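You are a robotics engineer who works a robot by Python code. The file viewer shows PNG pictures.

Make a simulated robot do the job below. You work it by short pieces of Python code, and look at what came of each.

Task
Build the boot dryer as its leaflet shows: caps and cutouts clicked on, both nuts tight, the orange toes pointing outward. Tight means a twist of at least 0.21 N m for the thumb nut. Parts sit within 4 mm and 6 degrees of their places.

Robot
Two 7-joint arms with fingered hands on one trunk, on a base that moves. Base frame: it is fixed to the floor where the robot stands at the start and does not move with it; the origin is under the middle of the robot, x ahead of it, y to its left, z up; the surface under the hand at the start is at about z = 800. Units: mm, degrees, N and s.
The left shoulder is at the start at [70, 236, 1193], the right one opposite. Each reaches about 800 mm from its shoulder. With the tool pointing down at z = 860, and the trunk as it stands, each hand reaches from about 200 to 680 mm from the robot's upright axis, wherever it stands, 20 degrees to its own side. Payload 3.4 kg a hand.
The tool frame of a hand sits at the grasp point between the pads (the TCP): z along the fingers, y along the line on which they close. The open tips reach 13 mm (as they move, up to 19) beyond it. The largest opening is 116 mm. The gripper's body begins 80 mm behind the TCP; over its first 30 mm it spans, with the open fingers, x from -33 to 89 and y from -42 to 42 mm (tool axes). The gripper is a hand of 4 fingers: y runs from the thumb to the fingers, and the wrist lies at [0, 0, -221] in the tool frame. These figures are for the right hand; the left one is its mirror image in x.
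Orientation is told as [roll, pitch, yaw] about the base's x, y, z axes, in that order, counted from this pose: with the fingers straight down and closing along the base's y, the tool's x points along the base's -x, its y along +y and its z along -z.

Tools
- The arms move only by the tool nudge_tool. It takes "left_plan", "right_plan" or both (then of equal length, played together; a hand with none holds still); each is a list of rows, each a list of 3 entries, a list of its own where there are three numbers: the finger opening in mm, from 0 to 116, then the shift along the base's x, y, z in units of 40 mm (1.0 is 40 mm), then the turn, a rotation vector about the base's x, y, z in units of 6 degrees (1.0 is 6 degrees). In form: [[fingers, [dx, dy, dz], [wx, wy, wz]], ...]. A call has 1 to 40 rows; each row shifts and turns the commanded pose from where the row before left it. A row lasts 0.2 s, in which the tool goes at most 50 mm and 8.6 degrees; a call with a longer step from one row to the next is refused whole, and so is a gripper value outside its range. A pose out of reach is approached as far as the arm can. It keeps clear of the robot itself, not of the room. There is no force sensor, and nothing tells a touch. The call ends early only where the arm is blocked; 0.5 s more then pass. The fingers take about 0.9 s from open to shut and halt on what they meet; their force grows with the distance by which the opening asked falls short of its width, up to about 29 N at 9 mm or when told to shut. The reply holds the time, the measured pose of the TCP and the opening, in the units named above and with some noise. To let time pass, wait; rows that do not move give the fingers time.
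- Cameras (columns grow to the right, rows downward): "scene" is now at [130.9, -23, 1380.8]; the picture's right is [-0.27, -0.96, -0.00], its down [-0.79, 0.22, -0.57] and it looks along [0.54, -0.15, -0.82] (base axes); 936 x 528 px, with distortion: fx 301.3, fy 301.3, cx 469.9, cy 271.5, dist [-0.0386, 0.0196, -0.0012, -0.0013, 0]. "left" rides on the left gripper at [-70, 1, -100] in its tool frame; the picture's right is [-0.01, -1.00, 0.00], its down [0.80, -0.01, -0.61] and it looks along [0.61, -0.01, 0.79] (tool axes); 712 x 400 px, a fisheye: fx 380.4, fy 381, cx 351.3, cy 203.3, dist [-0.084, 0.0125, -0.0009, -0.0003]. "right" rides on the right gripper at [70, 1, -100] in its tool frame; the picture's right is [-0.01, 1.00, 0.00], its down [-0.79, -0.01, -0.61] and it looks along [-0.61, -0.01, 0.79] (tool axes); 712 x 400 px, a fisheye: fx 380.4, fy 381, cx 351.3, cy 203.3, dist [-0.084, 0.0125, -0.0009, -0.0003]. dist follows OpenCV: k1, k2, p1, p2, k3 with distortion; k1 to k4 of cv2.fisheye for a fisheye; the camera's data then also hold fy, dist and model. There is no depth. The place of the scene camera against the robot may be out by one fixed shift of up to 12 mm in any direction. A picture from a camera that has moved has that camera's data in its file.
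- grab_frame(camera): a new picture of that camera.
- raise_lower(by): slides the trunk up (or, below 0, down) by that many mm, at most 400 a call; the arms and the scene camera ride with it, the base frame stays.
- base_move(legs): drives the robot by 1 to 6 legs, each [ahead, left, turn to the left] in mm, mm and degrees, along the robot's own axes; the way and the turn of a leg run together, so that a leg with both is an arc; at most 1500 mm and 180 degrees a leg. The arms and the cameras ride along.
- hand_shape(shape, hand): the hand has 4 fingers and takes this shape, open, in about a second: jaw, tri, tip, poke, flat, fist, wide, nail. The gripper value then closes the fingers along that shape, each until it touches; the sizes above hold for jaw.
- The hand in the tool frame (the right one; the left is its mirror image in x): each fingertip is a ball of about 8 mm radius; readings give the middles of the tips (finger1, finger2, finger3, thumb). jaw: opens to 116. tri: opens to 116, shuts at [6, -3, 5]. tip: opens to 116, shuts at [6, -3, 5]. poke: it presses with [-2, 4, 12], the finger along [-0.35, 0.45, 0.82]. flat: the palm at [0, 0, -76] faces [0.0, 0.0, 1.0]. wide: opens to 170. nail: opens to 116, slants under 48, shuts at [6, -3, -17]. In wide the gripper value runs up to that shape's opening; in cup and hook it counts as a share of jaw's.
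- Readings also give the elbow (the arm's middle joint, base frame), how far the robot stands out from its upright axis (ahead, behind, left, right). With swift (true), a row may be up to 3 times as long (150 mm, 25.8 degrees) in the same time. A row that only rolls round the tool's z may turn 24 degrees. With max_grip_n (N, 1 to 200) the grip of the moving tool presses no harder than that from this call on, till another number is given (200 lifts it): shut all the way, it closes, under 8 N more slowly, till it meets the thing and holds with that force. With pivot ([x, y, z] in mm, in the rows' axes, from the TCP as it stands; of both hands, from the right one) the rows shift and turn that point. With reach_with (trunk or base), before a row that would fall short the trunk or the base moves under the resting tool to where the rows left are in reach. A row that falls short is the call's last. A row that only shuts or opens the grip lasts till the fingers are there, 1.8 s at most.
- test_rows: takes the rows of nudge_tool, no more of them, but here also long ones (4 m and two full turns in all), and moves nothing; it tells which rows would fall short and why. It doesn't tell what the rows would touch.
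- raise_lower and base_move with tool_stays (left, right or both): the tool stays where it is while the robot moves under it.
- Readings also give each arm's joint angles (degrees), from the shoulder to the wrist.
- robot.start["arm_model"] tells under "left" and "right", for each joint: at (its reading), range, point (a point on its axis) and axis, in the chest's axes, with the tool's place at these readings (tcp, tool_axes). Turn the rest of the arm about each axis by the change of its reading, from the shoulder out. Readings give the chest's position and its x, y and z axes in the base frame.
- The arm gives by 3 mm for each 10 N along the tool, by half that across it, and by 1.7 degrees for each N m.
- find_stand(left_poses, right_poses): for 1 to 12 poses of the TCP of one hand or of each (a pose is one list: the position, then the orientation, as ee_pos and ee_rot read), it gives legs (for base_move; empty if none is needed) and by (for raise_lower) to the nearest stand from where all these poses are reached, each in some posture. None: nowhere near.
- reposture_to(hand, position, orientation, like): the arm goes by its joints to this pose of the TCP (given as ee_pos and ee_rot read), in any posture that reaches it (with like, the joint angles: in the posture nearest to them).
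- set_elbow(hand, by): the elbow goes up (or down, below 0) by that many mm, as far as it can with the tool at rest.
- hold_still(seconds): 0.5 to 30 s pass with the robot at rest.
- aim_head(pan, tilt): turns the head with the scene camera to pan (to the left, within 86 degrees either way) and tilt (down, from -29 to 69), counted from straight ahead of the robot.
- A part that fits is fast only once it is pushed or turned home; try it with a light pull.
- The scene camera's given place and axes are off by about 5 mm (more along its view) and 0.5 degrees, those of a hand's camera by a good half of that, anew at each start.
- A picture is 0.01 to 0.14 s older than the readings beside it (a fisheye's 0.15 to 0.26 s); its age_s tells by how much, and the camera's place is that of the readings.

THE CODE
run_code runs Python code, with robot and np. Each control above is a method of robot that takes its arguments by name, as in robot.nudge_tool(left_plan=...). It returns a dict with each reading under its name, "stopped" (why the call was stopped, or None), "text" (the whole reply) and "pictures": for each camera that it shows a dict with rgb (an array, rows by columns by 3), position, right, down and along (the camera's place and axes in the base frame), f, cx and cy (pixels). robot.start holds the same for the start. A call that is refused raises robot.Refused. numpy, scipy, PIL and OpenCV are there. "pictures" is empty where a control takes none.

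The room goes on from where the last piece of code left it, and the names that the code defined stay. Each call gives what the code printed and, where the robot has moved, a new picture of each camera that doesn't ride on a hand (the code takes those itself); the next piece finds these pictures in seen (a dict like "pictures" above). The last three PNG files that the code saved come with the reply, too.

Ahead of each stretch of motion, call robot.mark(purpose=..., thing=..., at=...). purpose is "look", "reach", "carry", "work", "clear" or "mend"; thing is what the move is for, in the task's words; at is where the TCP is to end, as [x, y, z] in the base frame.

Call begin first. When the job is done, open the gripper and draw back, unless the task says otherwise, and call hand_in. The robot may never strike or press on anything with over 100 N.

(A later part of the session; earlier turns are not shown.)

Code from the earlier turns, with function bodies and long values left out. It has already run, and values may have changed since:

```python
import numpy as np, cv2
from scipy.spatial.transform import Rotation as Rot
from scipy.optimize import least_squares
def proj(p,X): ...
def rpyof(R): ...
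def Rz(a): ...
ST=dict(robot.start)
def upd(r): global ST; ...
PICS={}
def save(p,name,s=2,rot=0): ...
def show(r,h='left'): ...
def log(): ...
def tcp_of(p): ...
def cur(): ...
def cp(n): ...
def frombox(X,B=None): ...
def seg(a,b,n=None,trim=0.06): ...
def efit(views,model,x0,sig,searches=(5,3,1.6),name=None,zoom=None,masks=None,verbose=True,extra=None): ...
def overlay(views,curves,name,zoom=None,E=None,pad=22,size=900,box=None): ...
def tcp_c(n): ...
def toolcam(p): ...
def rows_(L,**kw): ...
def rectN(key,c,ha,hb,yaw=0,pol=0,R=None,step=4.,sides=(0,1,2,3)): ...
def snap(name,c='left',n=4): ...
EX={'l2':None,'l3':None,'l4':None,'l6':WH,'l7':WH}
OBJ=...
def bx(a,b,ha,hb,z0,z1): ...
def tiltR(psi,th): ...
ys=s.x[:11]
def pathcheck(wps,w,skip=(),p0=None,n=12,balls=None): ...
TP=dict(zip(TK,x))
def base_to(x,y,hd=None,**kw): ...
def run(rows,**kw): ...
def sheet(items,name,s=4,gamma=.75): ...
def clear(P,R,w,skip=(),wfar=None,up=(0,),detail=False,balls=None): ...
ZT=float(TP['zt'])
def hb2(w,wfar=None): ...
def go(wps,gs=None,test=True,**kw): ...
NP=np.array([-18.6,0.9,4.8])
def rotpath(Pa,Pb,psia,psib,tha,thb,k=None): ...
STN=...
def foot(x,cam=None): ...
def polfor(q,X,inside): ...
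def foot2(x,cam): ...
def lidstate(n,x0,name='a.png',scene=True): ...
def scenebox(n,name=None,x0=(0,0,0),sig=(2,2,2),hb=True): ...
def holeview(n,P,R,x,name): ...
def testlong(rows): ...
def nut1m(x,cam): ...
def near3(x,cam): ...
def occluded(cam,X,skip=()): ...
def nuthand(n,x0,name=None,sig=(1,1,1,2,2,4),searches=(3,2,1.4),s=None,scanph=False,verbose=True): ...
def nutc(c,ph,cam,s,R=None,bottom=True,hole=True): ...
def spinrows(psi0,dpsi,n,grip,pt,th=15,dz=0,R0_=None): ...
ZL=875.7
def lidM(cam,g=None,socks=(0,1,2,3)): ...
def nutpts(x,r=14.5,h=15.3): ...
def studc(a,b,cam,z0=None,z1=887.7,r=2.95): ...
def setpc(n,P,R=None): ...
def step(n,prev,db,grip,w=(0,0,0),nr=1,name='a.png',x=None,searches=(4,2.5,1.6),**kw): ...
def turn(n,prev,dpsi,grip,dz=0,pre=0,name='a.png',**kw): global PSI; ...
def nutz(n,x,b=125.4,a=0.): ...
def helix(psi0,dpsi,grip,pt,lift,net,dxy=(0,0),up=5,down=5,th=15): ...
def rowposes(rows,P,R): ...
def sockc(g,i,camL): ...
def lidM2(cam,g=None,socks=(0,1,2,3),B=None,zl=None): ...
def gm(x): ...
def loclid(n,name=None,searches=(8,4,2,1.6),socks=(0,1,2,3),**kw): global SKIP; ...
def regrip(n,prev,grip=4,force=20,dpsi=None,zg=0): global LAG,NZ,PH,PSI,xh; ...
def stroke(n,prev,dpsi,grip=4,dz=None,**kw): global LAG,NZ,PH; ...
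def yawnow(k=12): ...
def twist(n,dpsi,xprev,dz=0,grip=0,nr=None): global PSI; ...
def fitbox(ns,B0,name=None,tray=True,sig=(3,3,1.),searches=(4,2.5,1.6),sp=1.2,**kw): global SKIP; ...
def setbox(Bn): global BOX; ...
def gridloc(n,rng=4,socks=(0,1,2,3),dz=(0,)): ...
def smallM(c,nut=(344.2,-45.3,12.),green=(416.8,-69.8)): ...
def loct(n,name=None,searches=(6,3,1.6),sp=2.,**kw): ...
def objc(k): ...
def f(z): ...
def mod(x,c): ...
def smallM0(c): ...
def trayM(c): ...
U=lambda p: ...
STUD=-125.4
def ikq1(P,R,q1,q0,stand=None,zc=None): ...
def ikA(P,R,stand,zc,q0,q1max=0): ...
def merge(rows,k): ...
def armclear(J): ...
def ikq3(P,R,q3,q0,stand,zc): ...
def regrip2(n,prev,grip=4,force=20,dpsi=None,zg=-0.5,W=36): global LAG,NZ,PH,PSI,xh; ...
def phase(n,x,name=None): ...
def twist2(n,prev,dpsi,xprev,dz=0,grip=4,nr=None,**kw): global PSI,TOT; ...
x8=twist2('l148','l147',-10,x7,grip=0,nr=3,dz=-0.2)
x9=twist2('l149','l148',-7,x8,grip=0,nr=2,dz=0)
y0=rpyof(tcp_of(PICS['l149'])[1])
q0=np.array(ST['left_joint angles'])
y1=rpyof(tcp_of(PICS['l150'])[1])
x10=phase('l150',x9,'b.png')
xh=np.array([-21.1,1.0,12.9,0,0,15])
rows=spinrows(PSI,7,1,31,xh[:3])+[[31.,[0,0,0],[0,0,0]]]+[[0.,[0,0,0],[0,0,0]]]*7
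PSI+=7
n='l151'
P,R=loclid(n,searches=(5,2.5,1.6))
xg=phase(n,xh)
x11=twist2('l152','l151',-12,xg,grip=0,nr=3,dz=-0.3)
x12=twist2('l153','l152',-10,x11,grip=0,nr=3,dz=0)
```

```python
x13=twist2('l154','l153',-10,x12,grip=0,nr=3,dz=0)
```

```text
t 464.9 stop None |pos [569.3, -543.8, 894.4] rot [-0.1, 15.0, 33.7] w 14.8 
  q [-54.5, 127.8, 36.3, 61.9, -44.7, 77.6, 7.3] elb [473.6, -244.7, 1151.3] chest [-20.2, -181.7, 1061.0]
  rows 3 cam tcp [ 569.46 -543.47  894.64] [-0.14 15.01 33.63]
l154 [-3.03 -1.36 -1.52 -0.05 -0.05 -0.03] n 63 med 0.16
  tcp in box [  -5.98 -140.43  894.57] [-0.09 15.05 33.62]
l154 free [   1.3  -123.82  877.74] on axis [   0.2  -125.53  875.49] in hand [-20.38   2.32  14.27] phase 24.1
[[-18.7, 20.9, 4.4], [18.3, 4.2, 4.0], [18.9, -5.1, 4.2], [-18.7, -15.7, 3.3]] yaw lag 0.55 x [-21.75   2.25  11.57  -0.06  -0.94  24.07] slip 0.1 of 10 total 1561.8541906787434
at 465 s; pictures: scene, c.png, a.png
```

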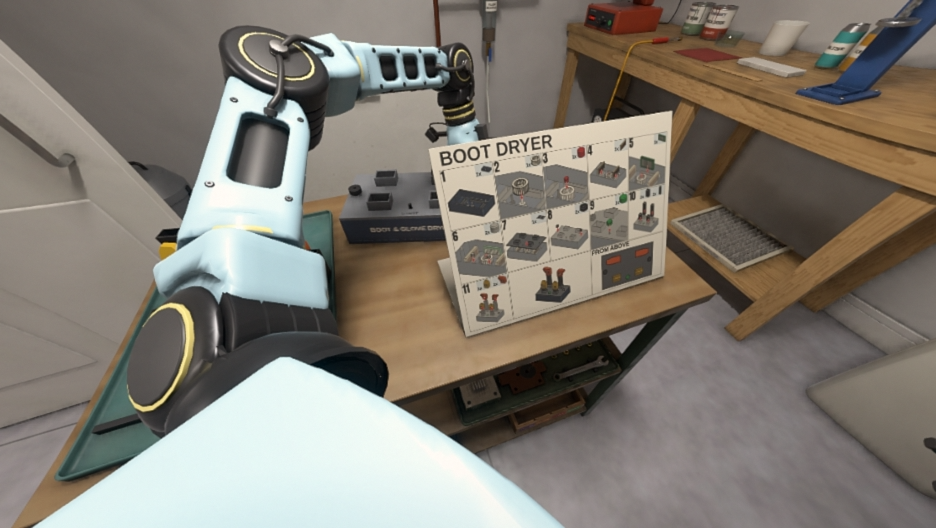

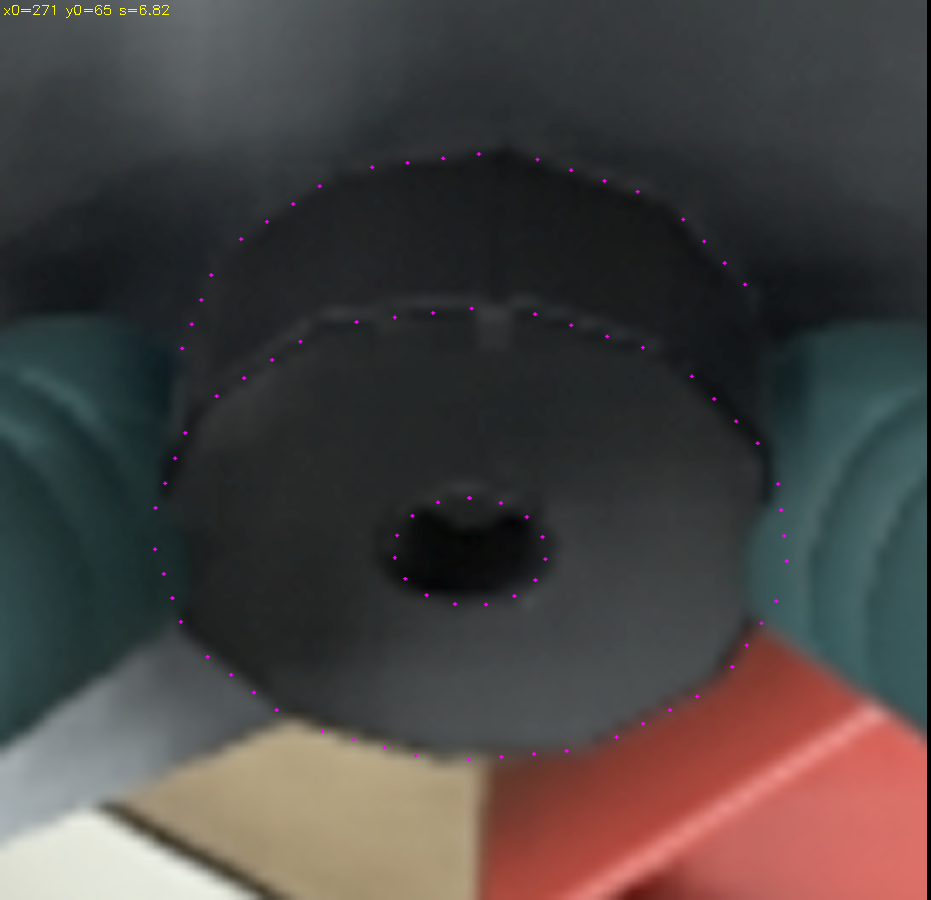

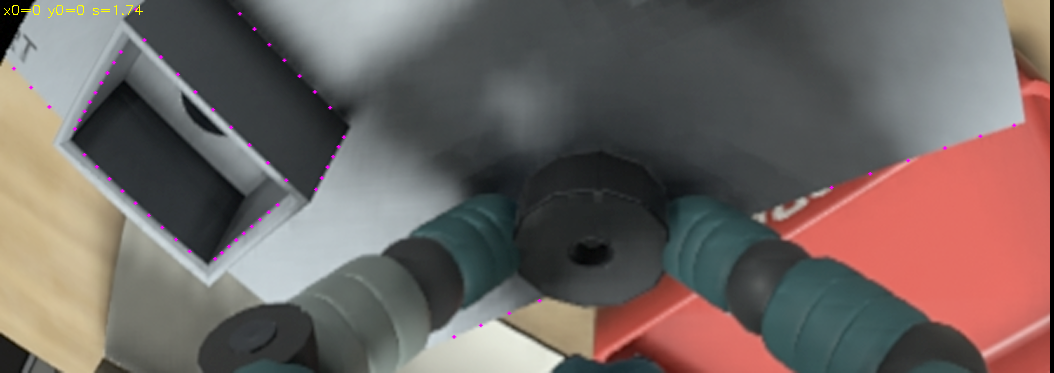

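```python
y0=rpyof(tcp_of(PICS['l154'])[1]); q0=np.array(ST['left_joint angles'])
robot.mark(purpose='clear',thing='thumb nut',at=[float(v) for v in cur()[0]+[0,0,40]])
rows_([(36,[0,0,1.0],[0,0,0],1),(36,[0,0,0],[0,0,0],2)],max_grip_n=200)
snap('l155'); y1=rpyof(tcp_of(PICS['l155'])[1]); print(y0,y1,np.array(ST['left_joint angles'])-q0,ST['left_fingertips'])
x14=phase('l155',x13,'b.png'); print(x13,x14)
EX['l155']=nutpts(x14); setpc('l155',tcp_c('l154')[0]+[0,0,.5]); P,R=loclid('l155',searches=(5,2.5,1.6)); print(P,tcp_of(PICS['l155'])[0])
OBJ['box'][3]=bx(0,-125.4,13.7,13.7,870,891.2)
```

```text
t 466.1 stop None |pos [569.8, -543.4, 897.4] rot [-0.2, 15.0, 33.0] w 36.4 
  q [-54.5, 127.9, 36.4, 61.6, -44.7, 78.0, 6.6] elb [476.3, -243.0, 1149.2] chest [-20.4, -182.0, 1061.5]
  cam tcp [ 570.15 -542.07  897.6 ] [-0.16 15.1  32.96]
[-0.14 15.01 33.63] [-0.16 15.1  32.96] [ 0.   0.1  0.1 -0.3  0.   0.4 -0.7] [[-18.8, 27.5, 4.1], [19.3, 23.6, 5.2], [18.8, -24.8, 5.3], [-19.7, -25.6, 4.1]]
[-21.75   2.25  11.57  -0.06  -0.94  24.07] [-21.36   2.03  13.11  -0.41  -0.79  24.47]
l155 [-3.01 -2.02  0.23 -0.02 -0.08  0.06] n 66 med 0.14
  tcp in box [  -6.45 -139.66  895.9 ] [-0.16 15.13 32.86]
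[ 569.25 -538.86  895.9 ] [ 570.15 -542.07  897.6 ]
at 466 s; pictures: scene, b.png
```

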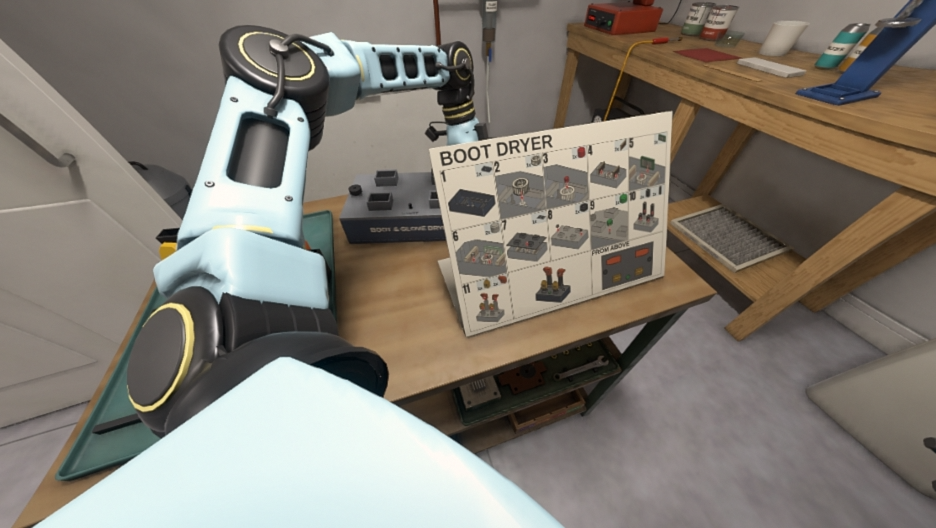

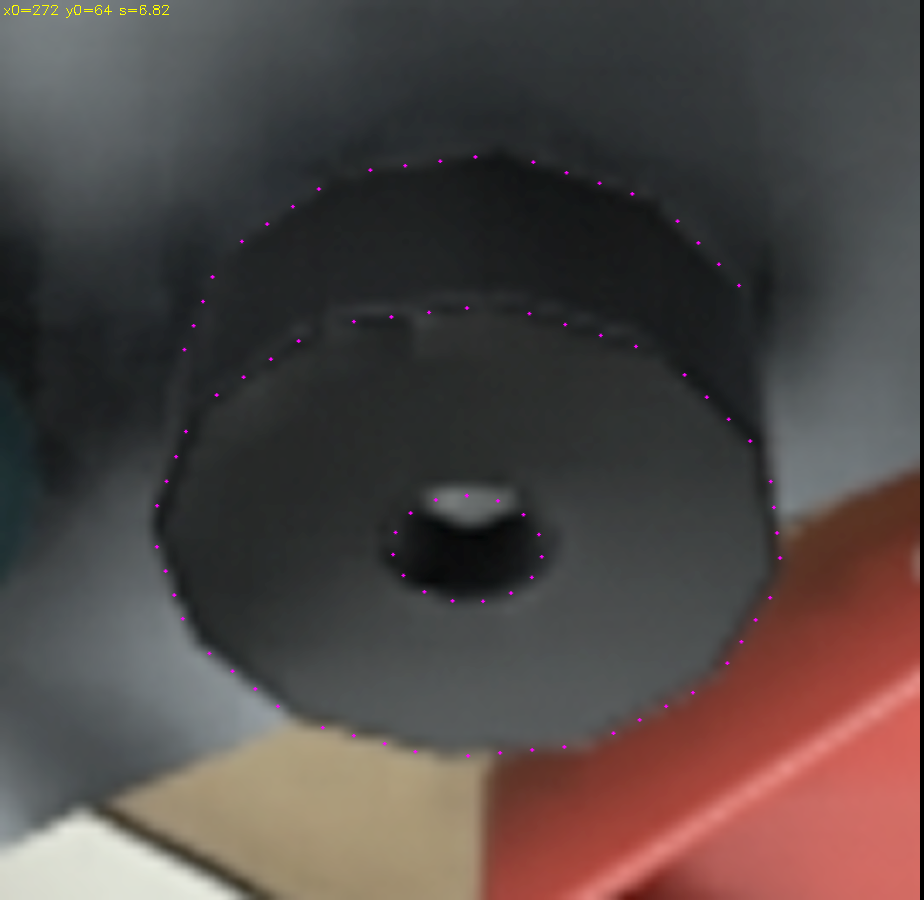

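```python
OBJ['t1']=[(*OBJ['t1'][0][:6],ZT+149.5)]; OBJ['t2']=[(*OBJ['t2'][0][:6],ZT+149.5)]; OBJ['s1']=[(*OBJ['s1'][0][:6],ZT+69.5)]; OBJ['s2']=[(*OBJ['s2'][0][:6],ZT+69.5)]
cg=np.array([416.7,-69.4,ZT+9.0])
for th in (15,):
    B=hb2(32)
    print([(psi,clear(cg-tiltR(psi,th)@NP,tiltR(psi,th),32,skip=('green','floor'),up=(0,15,40,80),balls=B,detail=True)[0]) for psi in range(-180,180,10)])
for psi in (154.35,-25.65):
    R=tiltR(psi,15)
    for h in (9,12):
        print(psi,h,[clear(frombox([-57.8,0,ZL+h])-R@NP,R,w,skip=('box',),balls=hb2(w),detail=True)[0] for w in (24,28,30,32)])
print(TP); print(ys)
```

```text
[(-180, ('t1', -18.6)), (-170, ('t1', -21.4)), (-160, ('t1', -22.9)), (-150, ('t1', -15.2)), (-140, ('t1', -11.7)), (-130, ('t1', -15.3)), (-120, ('t1', -20.9)), (-110, ('t1', -17.9)), (-100, ('t1', -14.7)), (-90, ('t1', -19.6)), (-80, ('t1', -20.7)), (-70, ('t1', -20.3)), (-60, ('t1', -22.1)), (-50, ('t1', -24.8)), (-40, ('t1', -23.9)), (-30, ('t1', -25.2)), (-20, ('t1', -23.0)), (-10, ('t1', -20.9)), (0, ('t1', -23.2)), (10, ('t1', -18.8)), (20, ('t1', -17.1)), (30, ('t1', -22.8)), (40, ('t1', -16.3)), (50, ('t1', -10.9)), (60, ('t1', -15.3)), (70, ('t1', -21.2)), (80, ('t1', -22.5)), (90, ('t1', -19.6)), (100, ('t1', -18.2)), (110, ('t1', -13.3)), (120, ('t1', -6.3)), (130, ('o1', -3.1)), (140, ('t1', -0.9)), (150, ('t1', -7.4)), (160, ('t1', -13.2)), (170, ('t1', -17.5))]
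154.35 9 [('sFL', 2.8), ('sFL', 1.6), ('sFL', 1.1), ('sFL', 0.5)]
154.35 12 [('sFL', 4.3), ('sFL', 3.0), ('sFL', 2.4), ('sFL', 1.7)]
-25.65 9 [('sFR', 2.8), ('sFR', 1.6), ('sFR', 1.1), ('sFR', 0.5)]
-25.65 12 [('sFR', 4.3), ('sFR', 3.0), ('sFR', 2.4), ('sFR', 1.7)]
{'lidx': np.float64(485.8916225169327), 'lidy': np.float64(43.61740148733644), 'lidz': np.float64(823.1990264593952), 'lidw': np.float64(80.5154564578708), 'zs': 20.8, 'sa': 14.5, 'sb': 20.3, 'zt': np.float64(806.8862438598239), 'y1x': np.float64(684.805448358471), 'y1y': np.float64(48.168559521299635), 'y1w': np.float64(-120.46363050020001), 'y2x': np.float64(697.8549727920555), 'y2y': np.float64(-28.068437580860287), 'y2w': np.float64(-85.27896790971495), 'h2x': np.float64(711.6062961323145), 'h2y': np.float64(-99.84426660361609), 'h2w': np.float64(3.919164724204912), 'hl': np.float64(49.49993627940705), 'ht': np.float64(6.881430462079348), 'hh': np.float64(49.34476099598198), 't2x': np.float64(530.7647111025705), 't2y': np.float64(-97.0534923942329), 't2w': np.float64(128.43198847187577), 't1x': np.float64(457.4377560729256), 't1y': np.float64(-104.11183747848109), 't1w': np.float64(-7.287023505321019), 'tl': np.float64(19.619819491519905), 'tw': np.float64(13.668507746654814), 'th': np.float64(146.91592414754547), 's1x': np.float64(544.644769856747), 's1y': np.float64(-175.54380544660717), 's1w': np.float64(70.38249932922062), 's2x': np.float64(739.0508102822927), 's2y': np.float64(56.90472016978554), 's2w': np.float64(69.44543501109386), 'sh': np.float64(67.3877209278041), 'rx': np.float64(640.089882464517), 'ry': np.float64(-46.08926785609329), 'rr': np.float64(8.581724463832423), 'rh': np.float64(10.912817984205963), 'rt': np.float64(6.462447692788806), 'h1x': np.float64(434.5481479504019), 'h1y': np.float64(-156.1843653360699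), 'h1w': np.float64(10.719341417860011), 'fx': np.float64(782.2420657823876), 'fy': np.float64(-5.818459682834567), 'fw': np.float64(77.9477787895988), 'fl': np.float64(44.652395038697776), 'ft': np.float64(4.716181342988092), 'fh': np.float64(49.153836692771094)}
[23.07 17.2  23.06 17.36 44.65 19.79  7.86 66.8  11.1   4.85 76.31]
at 466 s; pictures: none, as the robot has not moved
```

```python
res=[]
for th in (20,25,30,35):
    B=hb2(32); out=[]
    for psi in range(100,200,5):
        R=tiltR(psi,th); P=cg-R@NP; up=-R[:,2]*0.6+np.array([0,0,.4])
        cl=min((clear(P+up*u,R,32,skip=('green','floor'),balls=B,detail=True) for u in (0,15,40,80)),key=lambda c:c[0][1]); out.append((cl[0][1],psi,cl[:2]))
    print(th,sorted(out,reverse=True)[:4])
for th in (25,30):
    R=tiltR(154.35,th); print(th,[clear(frombox([-57.8,0,ZL+h])-R@NP,R,30,skip=('box',),balls=hb2(30),detail=True)[:2] for h in (9,12)])
```

```text
20 [(-1.6, 140, [('o1', -1.6), ('t1', -0.1)]), (-3.4, 145, [('t1', -3.4), ('o1', 1.2)]), (-4.2, 135, [('o1', -4.2), ('t1', 3.3)]), (-5.5, 120, [('t1', -5.5), ('o1', -3.9)])]
25 [(-3.3, 145, [('o1', -3.3), ('t1', -2.3)]), (-4.5, 120, [('t1', -4.5), ('o1', -1.4)]), (-5.2, 125, [('o1', -5.2), ('t1', -0.9)]), (-5.4, 150, [('t1', -5.4), ('o1', -0.8)])]
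30 [(-3.1, 125, [('o1', -3.1), ('t1', 0.2)]), (-3.3, 120, [('t1', -3.3), ('o1', 0.9)]), (-5.9, 150, [('o1', -5.9), ('t1', -4.0)]), (-6.7, 115, [('t1', -6.7), ('o1', 5.1)])]
35 [(-1.1, 125, [('o1', -1.1), ('t1', 1.5)]), (-1.9, 120, [('t1', -1.9), ('o1', 3.2)]), (-5.2, 115, [('t1', -5.2), ('o1', 4.9)]), (-5.3, 130, [('o1', -5.3), ('t1', 4.9)])]
25 [[('sFL', 0.9), ('sFR', 2.5)], [('sFL', 2.0), ('sFR', 3.6)]]
30 [[('sFL', 1.1), ('sFR', 2.7)], [('sFL', 2.0), ('sFR', 3.6)]]
at 466 s; pictures: none, as the robot has not moved
```

```python
FP=np.array([19.2,0.9,4.8])
def scang(pt,ths,psis,w=30,c=cg):
    B=hb2(w)
    for th in ths:
        out=[]
        for psi in psis:
            R=tiltR(psi,th); P=c-R@pt; up=-R[:,2]*0.7+np.array([0,0,.3])
            cl=min((clear(P+up*u,R,w,skip=('green','floor'),balls=B,detail=True) for u in (0,15,40,80)),key=lambda c:c[0][1]); out.append((cl[0][1],psi,cl[:3]))
        R=tiltR(0,th); print(th,'floor',round(((B[:,:3]@R.T+c-R@pt)[:,2]-B[:,3]).min()-ZT,1),sorted(out,reverse=True)[:2])
scang(NP,(35,40,45,50),range(100,160,3))
scang(FP,(-8,-4,0),range(85,170,3))
scang(NP,(0,4,8),list(range(-110,20,4))+list(range(100,160,3)))
```

```text
35 floor 0.6 [(-0.2, 124, [('o1', -0.2), ('t1', 0.1), ('bar1', 42.1)]), (-1.9, 121, [('t1', -1.9), ('o1', 2.4), ('bar1', 41.2)])]
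40 floor 0.6 [(1.6, 124, [('t1', 1.6), ('o1', 1.7), ('bar1', 33.7)]), (-0.3, 121, [('t1', -0.3), ('o1', 4.5), ('bar1', 32.3)])]
45 floor 0.6 [(2.8, 124, [('o1', 2.8), ('t1', 3.3), ('bar1', 25.4)]), (1.4, 121, [('t1', 1.4), ('o1', 1.8), ('bar1', 23.4)])]
50 floor 0.6 [(0.5, 127, [('o1', 0.5), ('t1', 6.9), ('rim', 14.9)]), (-0.2, 130, [('o1', -0.2), ('t1', 8.7), ('rim', 14.5)])]
-8 floor 0.8 [(-11.2, 169, [('t1', -11.2), ('o1', 0.1), ('bar1', 11.5)]), (-11.3, 166, [('t1', -11.3), ('o1', -1.3), ('bar1', 10.4)])]
-4 floor 0.8 [(-3.2, 130, [('t1', -3.2), ('o1', -1.7), ('bar1', 20.8)]), (-3.3, 169, [('t1', -3.3), ('o1', -2.1), ('bar1', 10.3)])]
0 floor 0.8 [(4.0, 124, [('o1', 4.0), ('t1', 5.9), ('bar1', 23.8)]), (3.0, 127, [('o1', 3.0), ('t1', 6.1), ('bar1', 23.0)])]
0 floor 0.8 [(0.9, -98, [('t1', 0.9), ('bar1', 8.3), ('o1', 9.7)]), (-0.5, 10, [('t1', -0.5), ('o1', 11.7), ('bar1', 23.7)])]
4 floor 0.8 [(-4.8, -90, [('t1', -4.8), ('o1', 0.3), ('bar1', 8.4)]), (-5.1, 2, [('t1', -5.1), ('o1', 7.5), ('t2', 14.1)])]
8 floor 0.7 [(-5.8, 124, [('t1', -5.8), ('o1', -1.6), ('t2', 31.9)]), (-6.5, 127, [('t1', -6.5), ('o1', 0.1), ('t2', 33.6)])]
at 466 s; pictures: none, as the robot has not moved
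```

```python
def longrows(P,R,wps,grip=30):
    rows=[]
    for p,r in wps:
        w=Rot.from_matrix(r@R.T).as_rotvec(degrees=True); rows.append([float(grip),[float(a) for a in (np.array(p)-P)/40],[float(a) for a in w/6]]); P,R=np.array(p,float),r
    return rows
Pn,Rn=cur(); Rg=tiltR(124,0); Pgr=cg-Rg@FP; Rst=tiltR(154.35,0); Pst=frombox([-57.8,0,ZL+11])-Rst@FP
for up in (130,190,250):
    w=[([540,-300,1020],tiltR(75,8)),([420,-60,1000],Rg),(Pgr+[0,0,120],Rg),(Pgr,Rg),(Pgr+[0,0,170],Rg),([500,-250,990],tiltR(140,0)),(Pst+[0,0,40],Rst),(Pst,Rst)]
    print(up,robot.test_rows(left_plan=longrows(Pn,Rn,[(np.array(p)-[0,0,up],r) for p,r in w]))['text'].split('\n')[0])
def tipfit(n,name=None):
    q=toolcam(PICS[n]); T=np.array(PICS[n]['tips']); out=[]; CC=[]
    for t in T:
        sg=np.sign(t[1])
        def mod(x,k=0):
            v=x[:3]-q['position']; d=np.linalg.norm(v); v=v/d; e1=np.array([0,-sg,0.]); e1-=v*(e1@v); e1/=np.linalg.norm(e1); e2=np.cross(v,e1)*sg; a=np.radians(np.linspace(-75,75,24)); r=x[3]
            return [x[:3]-v*r*r/d+r*np.sqrt(1-r*r/d/d)*(np.outer(np.cos(a),e1)+np.outer(np.sin(a),e2))]
        x=efit(q,mod,[19*np.sign(t[0])+.3,t[1]+.9,4.9,8.],[1.5,1.5,.01,.5],searches=(4,2.5,1.5),verbose=False); out.append(x); CC+=mod(x)
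    if name: overlay([q],[CC],name,size=800)
    return np.array(out)
for n in ('l120','l121','l102'): print(n,tipfit(n,'a.png' if n=='l121' else None).round(2).tolist(),np.array(PICS[n]['tips']).tolist())
```

```text
130 left hand would fall short: row 2, 3, 4, 5, 6 (row 2: joint 1, 4, 6 at its end (1 is at the shoulder); short by 68.0 mm and 12.0 degrees; another posture of the arm reaches the last pose; with reach_with the robot looks for a place from which the rows are in reach)
190 left hand would fall short: row 2, 3, 5, 6 (row 2: joint 4, 6 at its end (1 is at the shoulder); short by 78.0 mm and 14.0 degrees; another posture of the arm reaches the last pose; with reach_with the robot looks for a place from which the rows are in reach)
250 every row is in reach
l120 [[-17.12, 26.1, 4.9, 7.9], [20.59, 26.03, 4.9, 7.99], [19.84, -26.65, 4.9, 8.25], [-17.56, -27.34, 4.9, 8.94]] [[-19.0, 26.0, 4.9], [18.8, 26.0, 4.2], [18.8, -25.6, 4.8], [-19.4, -26.4, 4.9]]
l121 [[-17.08, 25.31, 4.9, 7.9], [19.84, 24.99, 4.9, 8.0], [19.81, -25.63, 4.9, 8.1], [-18.12, -23.63, 4.9, 7.77]] [[-19.0, 25.3, 5.0], [19.4, 25.2, 5.4], [18.7, -25.3, 5.2], [-19.1, -25.6, 5.3]]
l102 [[-19.42, 27.35, 4.9, 8.29], [20.35, 26.99, 4.9, 8.16], [20.48, -26.75, 4.9, 8.02], [-17.89, -28.69, 4.9, 9.57]] [[-18.8, 27.6, 5.1], [18.4, 26.5, 5.1], [19.2, -25.2, 4.7], [-19.1, -27.4, 4.2]]
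at 466 s; pictures: scene, a.png
```

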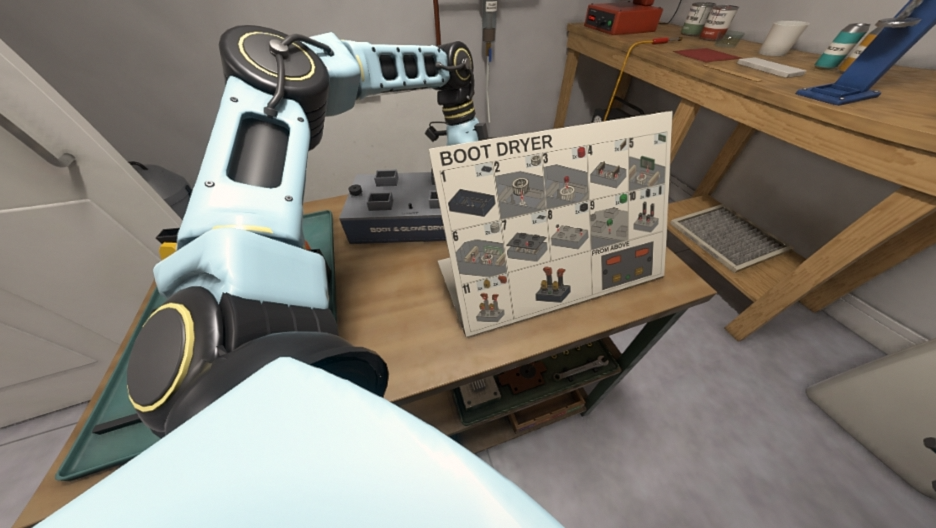

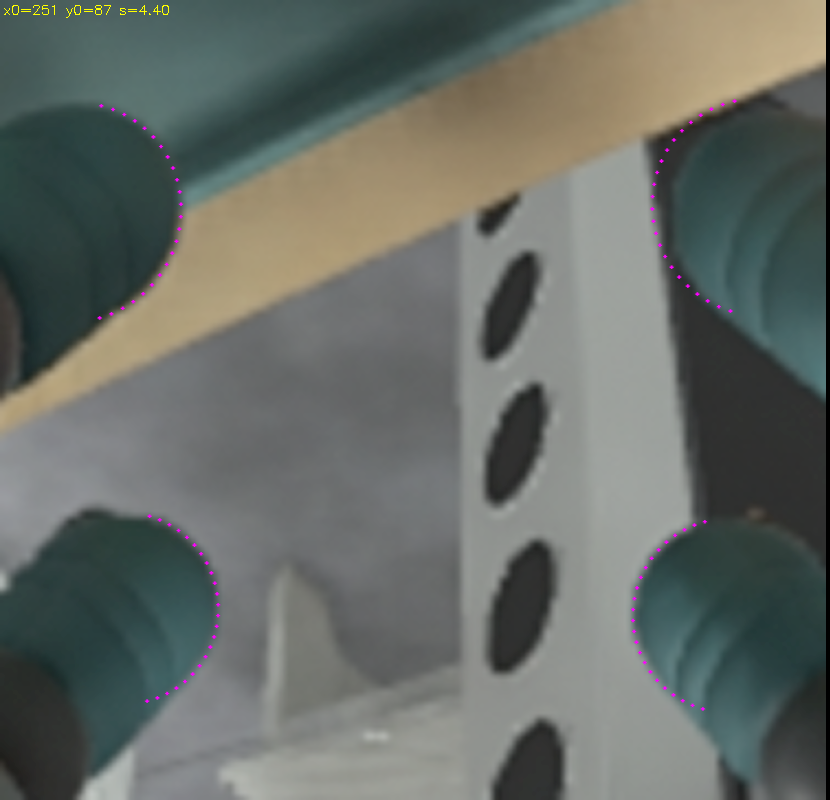

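```python
FP=np.array([19.8,0.2,4.8]); Pgr=cg-Rg@FP
robot.mark(purpose='clear',thing='thumb nut',at=[float(v) for v in cur()[0]+[0,0,130]])
r=upd(robot.raise_lower(by=130)); log(); show(r)
robot.mark(purpose='reach',thing='green cap',at=[float(v) for v in Pgr])
P,R=cur(); w=rotpath(P,np.array([560,-265,1000]),33,95,15,4)
print(pathcheck(w,32,balls=hb2(32)))
r=go(w,gs=[(0,31)],vmax=42)
if r is not None: base_to(*STN)
snap('l156'); save(PICS['l156'],'a.png')
```

```text
t 468.2 stop None |pos [568.4, -544.4, 1026.6] rot [-0.1, 15.0, 33.0] w 36.4 
  q [-55.3, 127.3, 38.4, 61.6, -46.2, 78.5, 7.2] elb [472.6, -240.6, 1275.6] chest [-19.7, -182.1, 1191.4]
([('leaf', 62.9), ('sFR', 105.9), ('sFL', 107.8)], array([ 565., -404., 1013.]))
t 470.7 stop None |pos [557.7, -265.8, 1001.5] rot [-0.2, 3.9, 95.1] w 30.4 
  q [-42.6, 57.0, 66.2, 118.9, -102.5, 112.8, 73.3] elb [426.2, -6.9, 1093.5] chest [-20.1, -181.5, 1193.7]
  rows 9 cam tcp [ 558.87 -263.36 1000.69] [-0.07  3.98 95.21]
  err [-1.13  1.64  0.69] q [-42.6, 57.0, 66.2, 118.9, -102.5, 112.8, 73.3] elbow [426.2, -6.9, 1093.5]
base [-97.5, 96.3, -69.4] None chest [-94.2, 97.1, 1193.3] tcp [ 484.6   15.6 1001.3]
at 473 s; pictures: scene, a.png
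```

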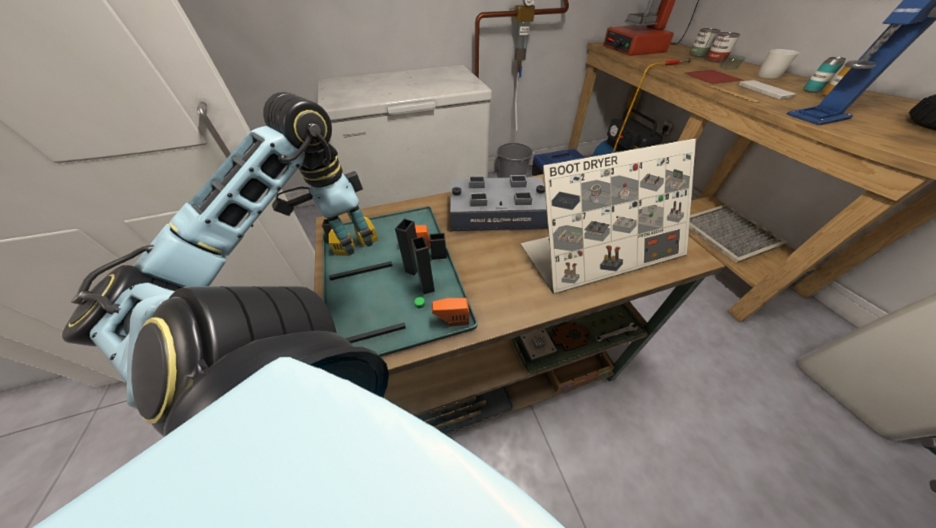

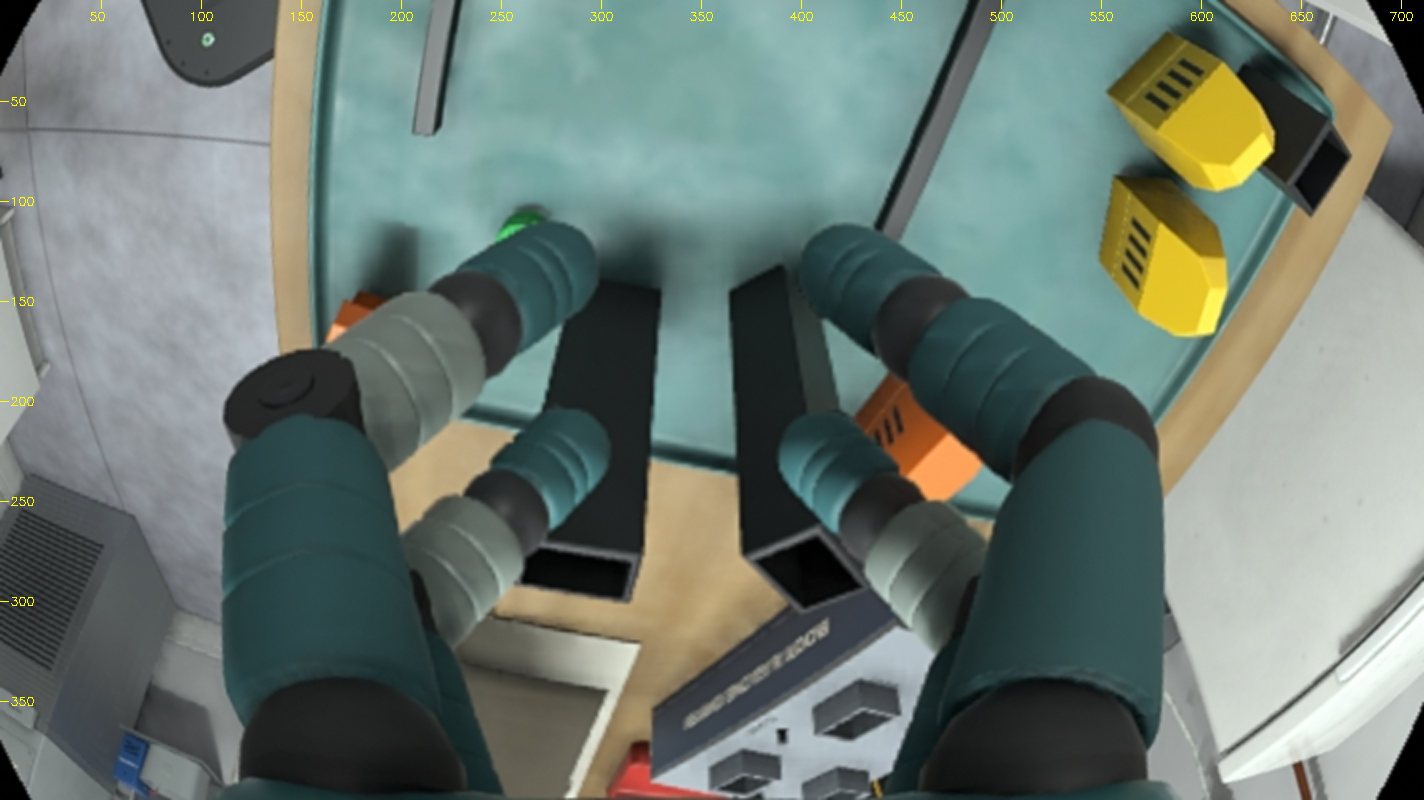

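```python
snap('s156','scene'); qs=cp('s156'); P,R=cur()
def handlines(P,R):
    C=[]
    for z in (-80,-110,-130,-150,-170):
        for c,_ in rectN('hl',[0,0,z],33,42,step=6): C.append(c@R.T+P)
    C.append(seg([0,0,0],[0,0,-221],n=23)@R.T+P); return C
overlay([qs],[handlines(P,R)],'a.png',box=(262,110,392,265),size=900)
sheet([('s156',(262,110,392,265)),('s120',(290,110,400,265))],'b.png',s=7)
```

```text
b.png [   0  910 1680]
at 473 s; pictures: a.png, b.png
```

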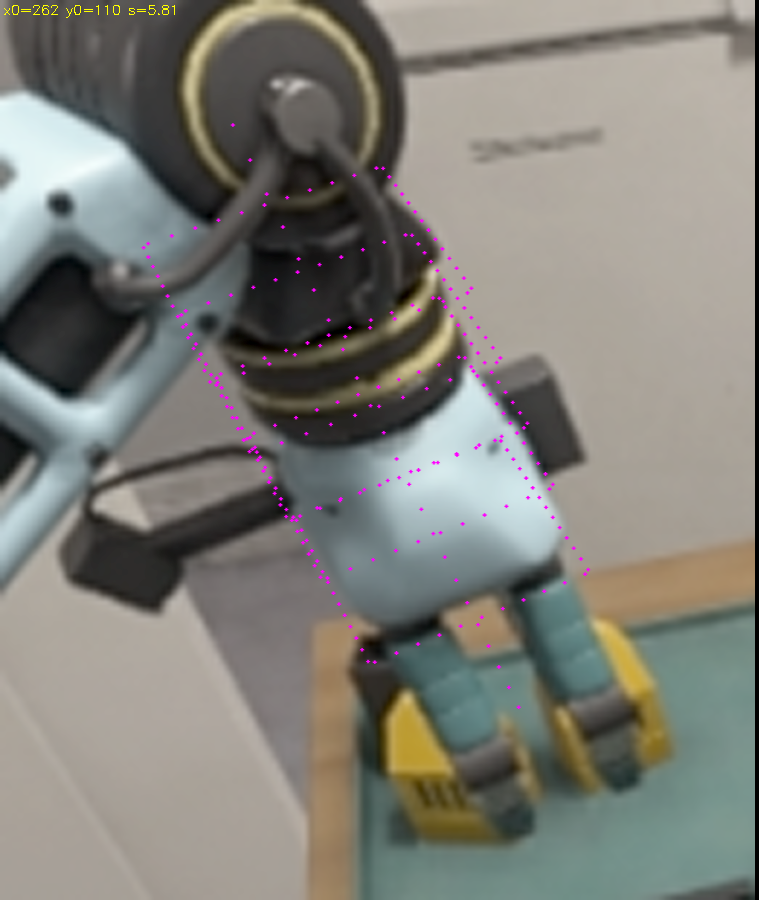

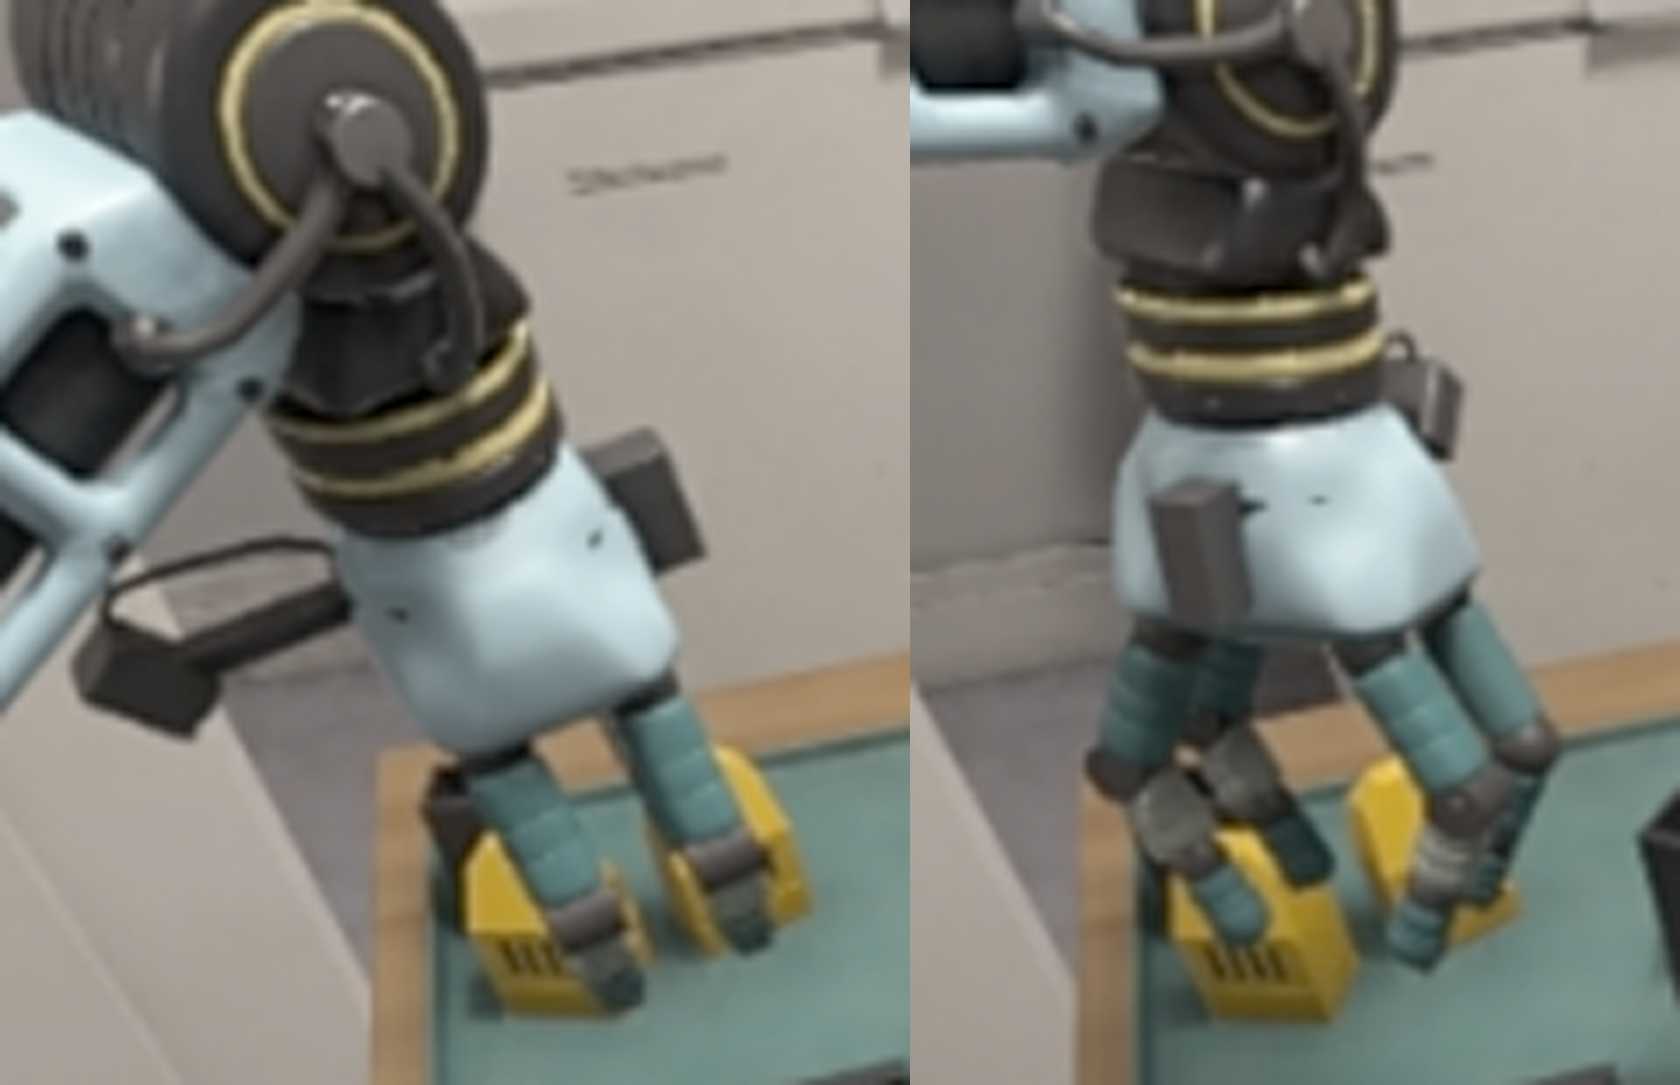

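```python
Pa,Ra=tcp_c('l120'); Pb,Rb=loct('l156',searches=(8,5,3,1.6))
qa_,qb_=cp('s120'),cp('s156')
def f(z):
    x1,h,zt,zb,yc=z[:5]
    A=np.array([[x1,yc+h,zt],[x1,yc-h,zt],[x1,yc+h,zb],[x1,yc-h,zb]])@Ra.T+Pa; ua=(np.array([[1150,492],[1205,500],[1175,620],[1228,628]])-[910,0])/7+[290,110]-.43
    Bq=np.array([[x1,yc+h,zt],[x1,yc+h,zb],[x1,yc-h,zt]])@Rb.T+Pb; ub=np.array([[668,455],[705,553],[655,430]])/7+[262,110]-.43
    return np.r_[(proj(qa_,A)-ua).ravel(),(proj(qb_,Bq)-ub).ravel(),yc/3]
r=least_squares(f,[55,8,-135,-100,0]); print(r.x,r.fun.round(1))
T=np.array(PICS['l156']['tips']); print((proj(qb_,T@Rb.T+Pb)-[262,110])*7)
```

```text
l156 [-0.98  0.65  3.32  0.05  0.01  0.12] n 338 med 0.37
  tcp [483.91  12.9  999.15] [-0.17  3.84 95.21] reported [ 484.58   15.58 1001.29]
[  46.27    6.79 -123.51  -94.06   -1.79] [-0.4  1.1 -0.6  0.6 -0.1  0.1 -0.2 -0.3 -0.4 -0.5  0.1  0.2 -1.2 -0.5 -0.6]
[[623.7  977.19]
 [749.23 921.11]
 [692.13 825.57]
 [564.   883.42]]
at 473 s; pictures: none, as the robot has not moved
```

```python
_hb2=hb2
BLK=np.array([[42.8,y,z,4] for y in (-4,0,4) for z in np.linspace(-97,-121,7)])
def hb2(w,wfar=None): return np.vstack([_hb2(w,wfar),BLK])
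OBJ['green']=[(416.7,-69.4,12,12,0,ZT,ZT+13.3)]
res=[]
for th in (0,1,2,3,4):
    for psi in range(116,134,2):
        h=max(9.2,8.7+38*np.sin(np.radians(th))); R=tiltR(psi,th); P=np.array([416.7,-69.4,ZT+h])-R@FP
        cl=min((clear(P-R[:,2]*u,R,30,skip=('green','floor'),balls=hb2(30),detail=True) for u in (0,15,30,45,80,120)),key=lambda c:c[0][1]); res.append((cl[0][1],th,psi,round(h,1),cl))
for r in sorted(res,reverse=True)[:10]: print(r)
```

```text
(3.7, 1, 126, np.float64(9.4), [('o1', 3.7), ('t1', 4.2), ('bar1', 22.8)])
(3.0, 3, 128, np.float64(10.7), [('o1', 3.0), ('t1', 7.5), ('bar1', 21.4)])
(3.0, 2, 126, np.float64(10.0), [('o1', 3.0), ('t1', 5.8), ('bar1', 22.9)])
(2.9, 0, 124, 9.2, [('t1', 2.9), ('o1', 3.1), ('bar1', 23.9)])
(2.8, 4, 128, np.float64(11.4), [('o1', 2.8), ('t1', 9.3), ('bar1', 21.4)])
(2.6, 2, 128, np.float64(10.0), [('o1', 2.6), ('t1', 5.8), ('bar1', 21.4)])
(2.6, 0, 126, 9.2, [('t1', 2.6), ('o1', 3.7), ('bar1', 22.8)])
(2.4, 1, 124, np.float64(9.4), [('o1', 2.4), ('t1', 4.4), ('bar1', 23.9)])
(2.3, 3, 126, np.float64(10.7), [('o1', 2.3), ('t1', 7.5), ('bar1', 22.9)])
(2.2, 1, 128, np.float64(9.4), [('o1', 2.2), ('t1', 4.0), ('bar1', 21.3)])
at 473 s; pictures: none, as the robot has not moved
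```

```python
Rg=tiltR(126,1); Pgr=np.array([416.7,-69.4,ZT+9.4])-Rg@FP; xd=np.array([Rg[0,0],Rg[1,0],0]); xd/=np.linalg.norm(xd)
P,R=tcp_c('l156'); off=tcp_of(PICS['l156'])[0]-P
w=[(Pgr-xd*35+[10,0,160],tiltR(122,1.5)),(Pgr-xd*10+[0,0,100],Rg),(Pgr-xd*7+[0,0,70],Rg)]
print(Pgr,off,pathcheck(w,31,balls=hb2(31),p0=(P,R)))
print(robot.test_rows(left_plan=longrows(P,R,w+[(Pgr,Rg),(Pgr+[0,0,100],Rg),([500,10,1000],tiltR(145,0))]))['text'].split('\n')[0])
r=go([(p+off*.5,r) for p,r in w],vmax=34)
snap('l157'); save(PICS['l157'],'b.png'); setpc('l157',tcp_of(PICS['l157'])[0]-off*.5)
P,R=loct('l157','a.png',size=900,searches=(8,5,3,1.6))
```

```text
[405.18 -53.2  820.74] [0.67 2.68 2.13] ([('o1', 23.6), ('t1', 31.3), ('green', 59.1)], array([401., -48., 891.]))
every row is in reach
t 475.2 stop None |pos [401.5, -47.3, 892.3] rot [0.0, 1.1, 126.3] w 30.4 
  q [-46.8, 64.0, 39.7, 128.4, -110.6, 92.2, 125.4] elb [368.3, 258.2, 1107.6] chest [-94.8, 95.9, 1194.6]
  rows 8 cam tcp [398.84 -46.38 891.04] [  0.     1.13 126.18]
  err [-2.56 -0.19 -0.77] q [-46.8, 64.0, 39.7, 128.4, -110.6, 92.2, 125.4] elbow [368.3, 258.2, 1107.6]
l157 [ 0.8   1.58 -0.53 -0.03 -0.04  0.26] n 341 med 0.44
  tcp [400.01 -46.71 892.48] [ -0.13   1.16 125.94] reported [398.84 -46.38 891.04]
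at 475 s; pictures: scene, b.png, a.png
```

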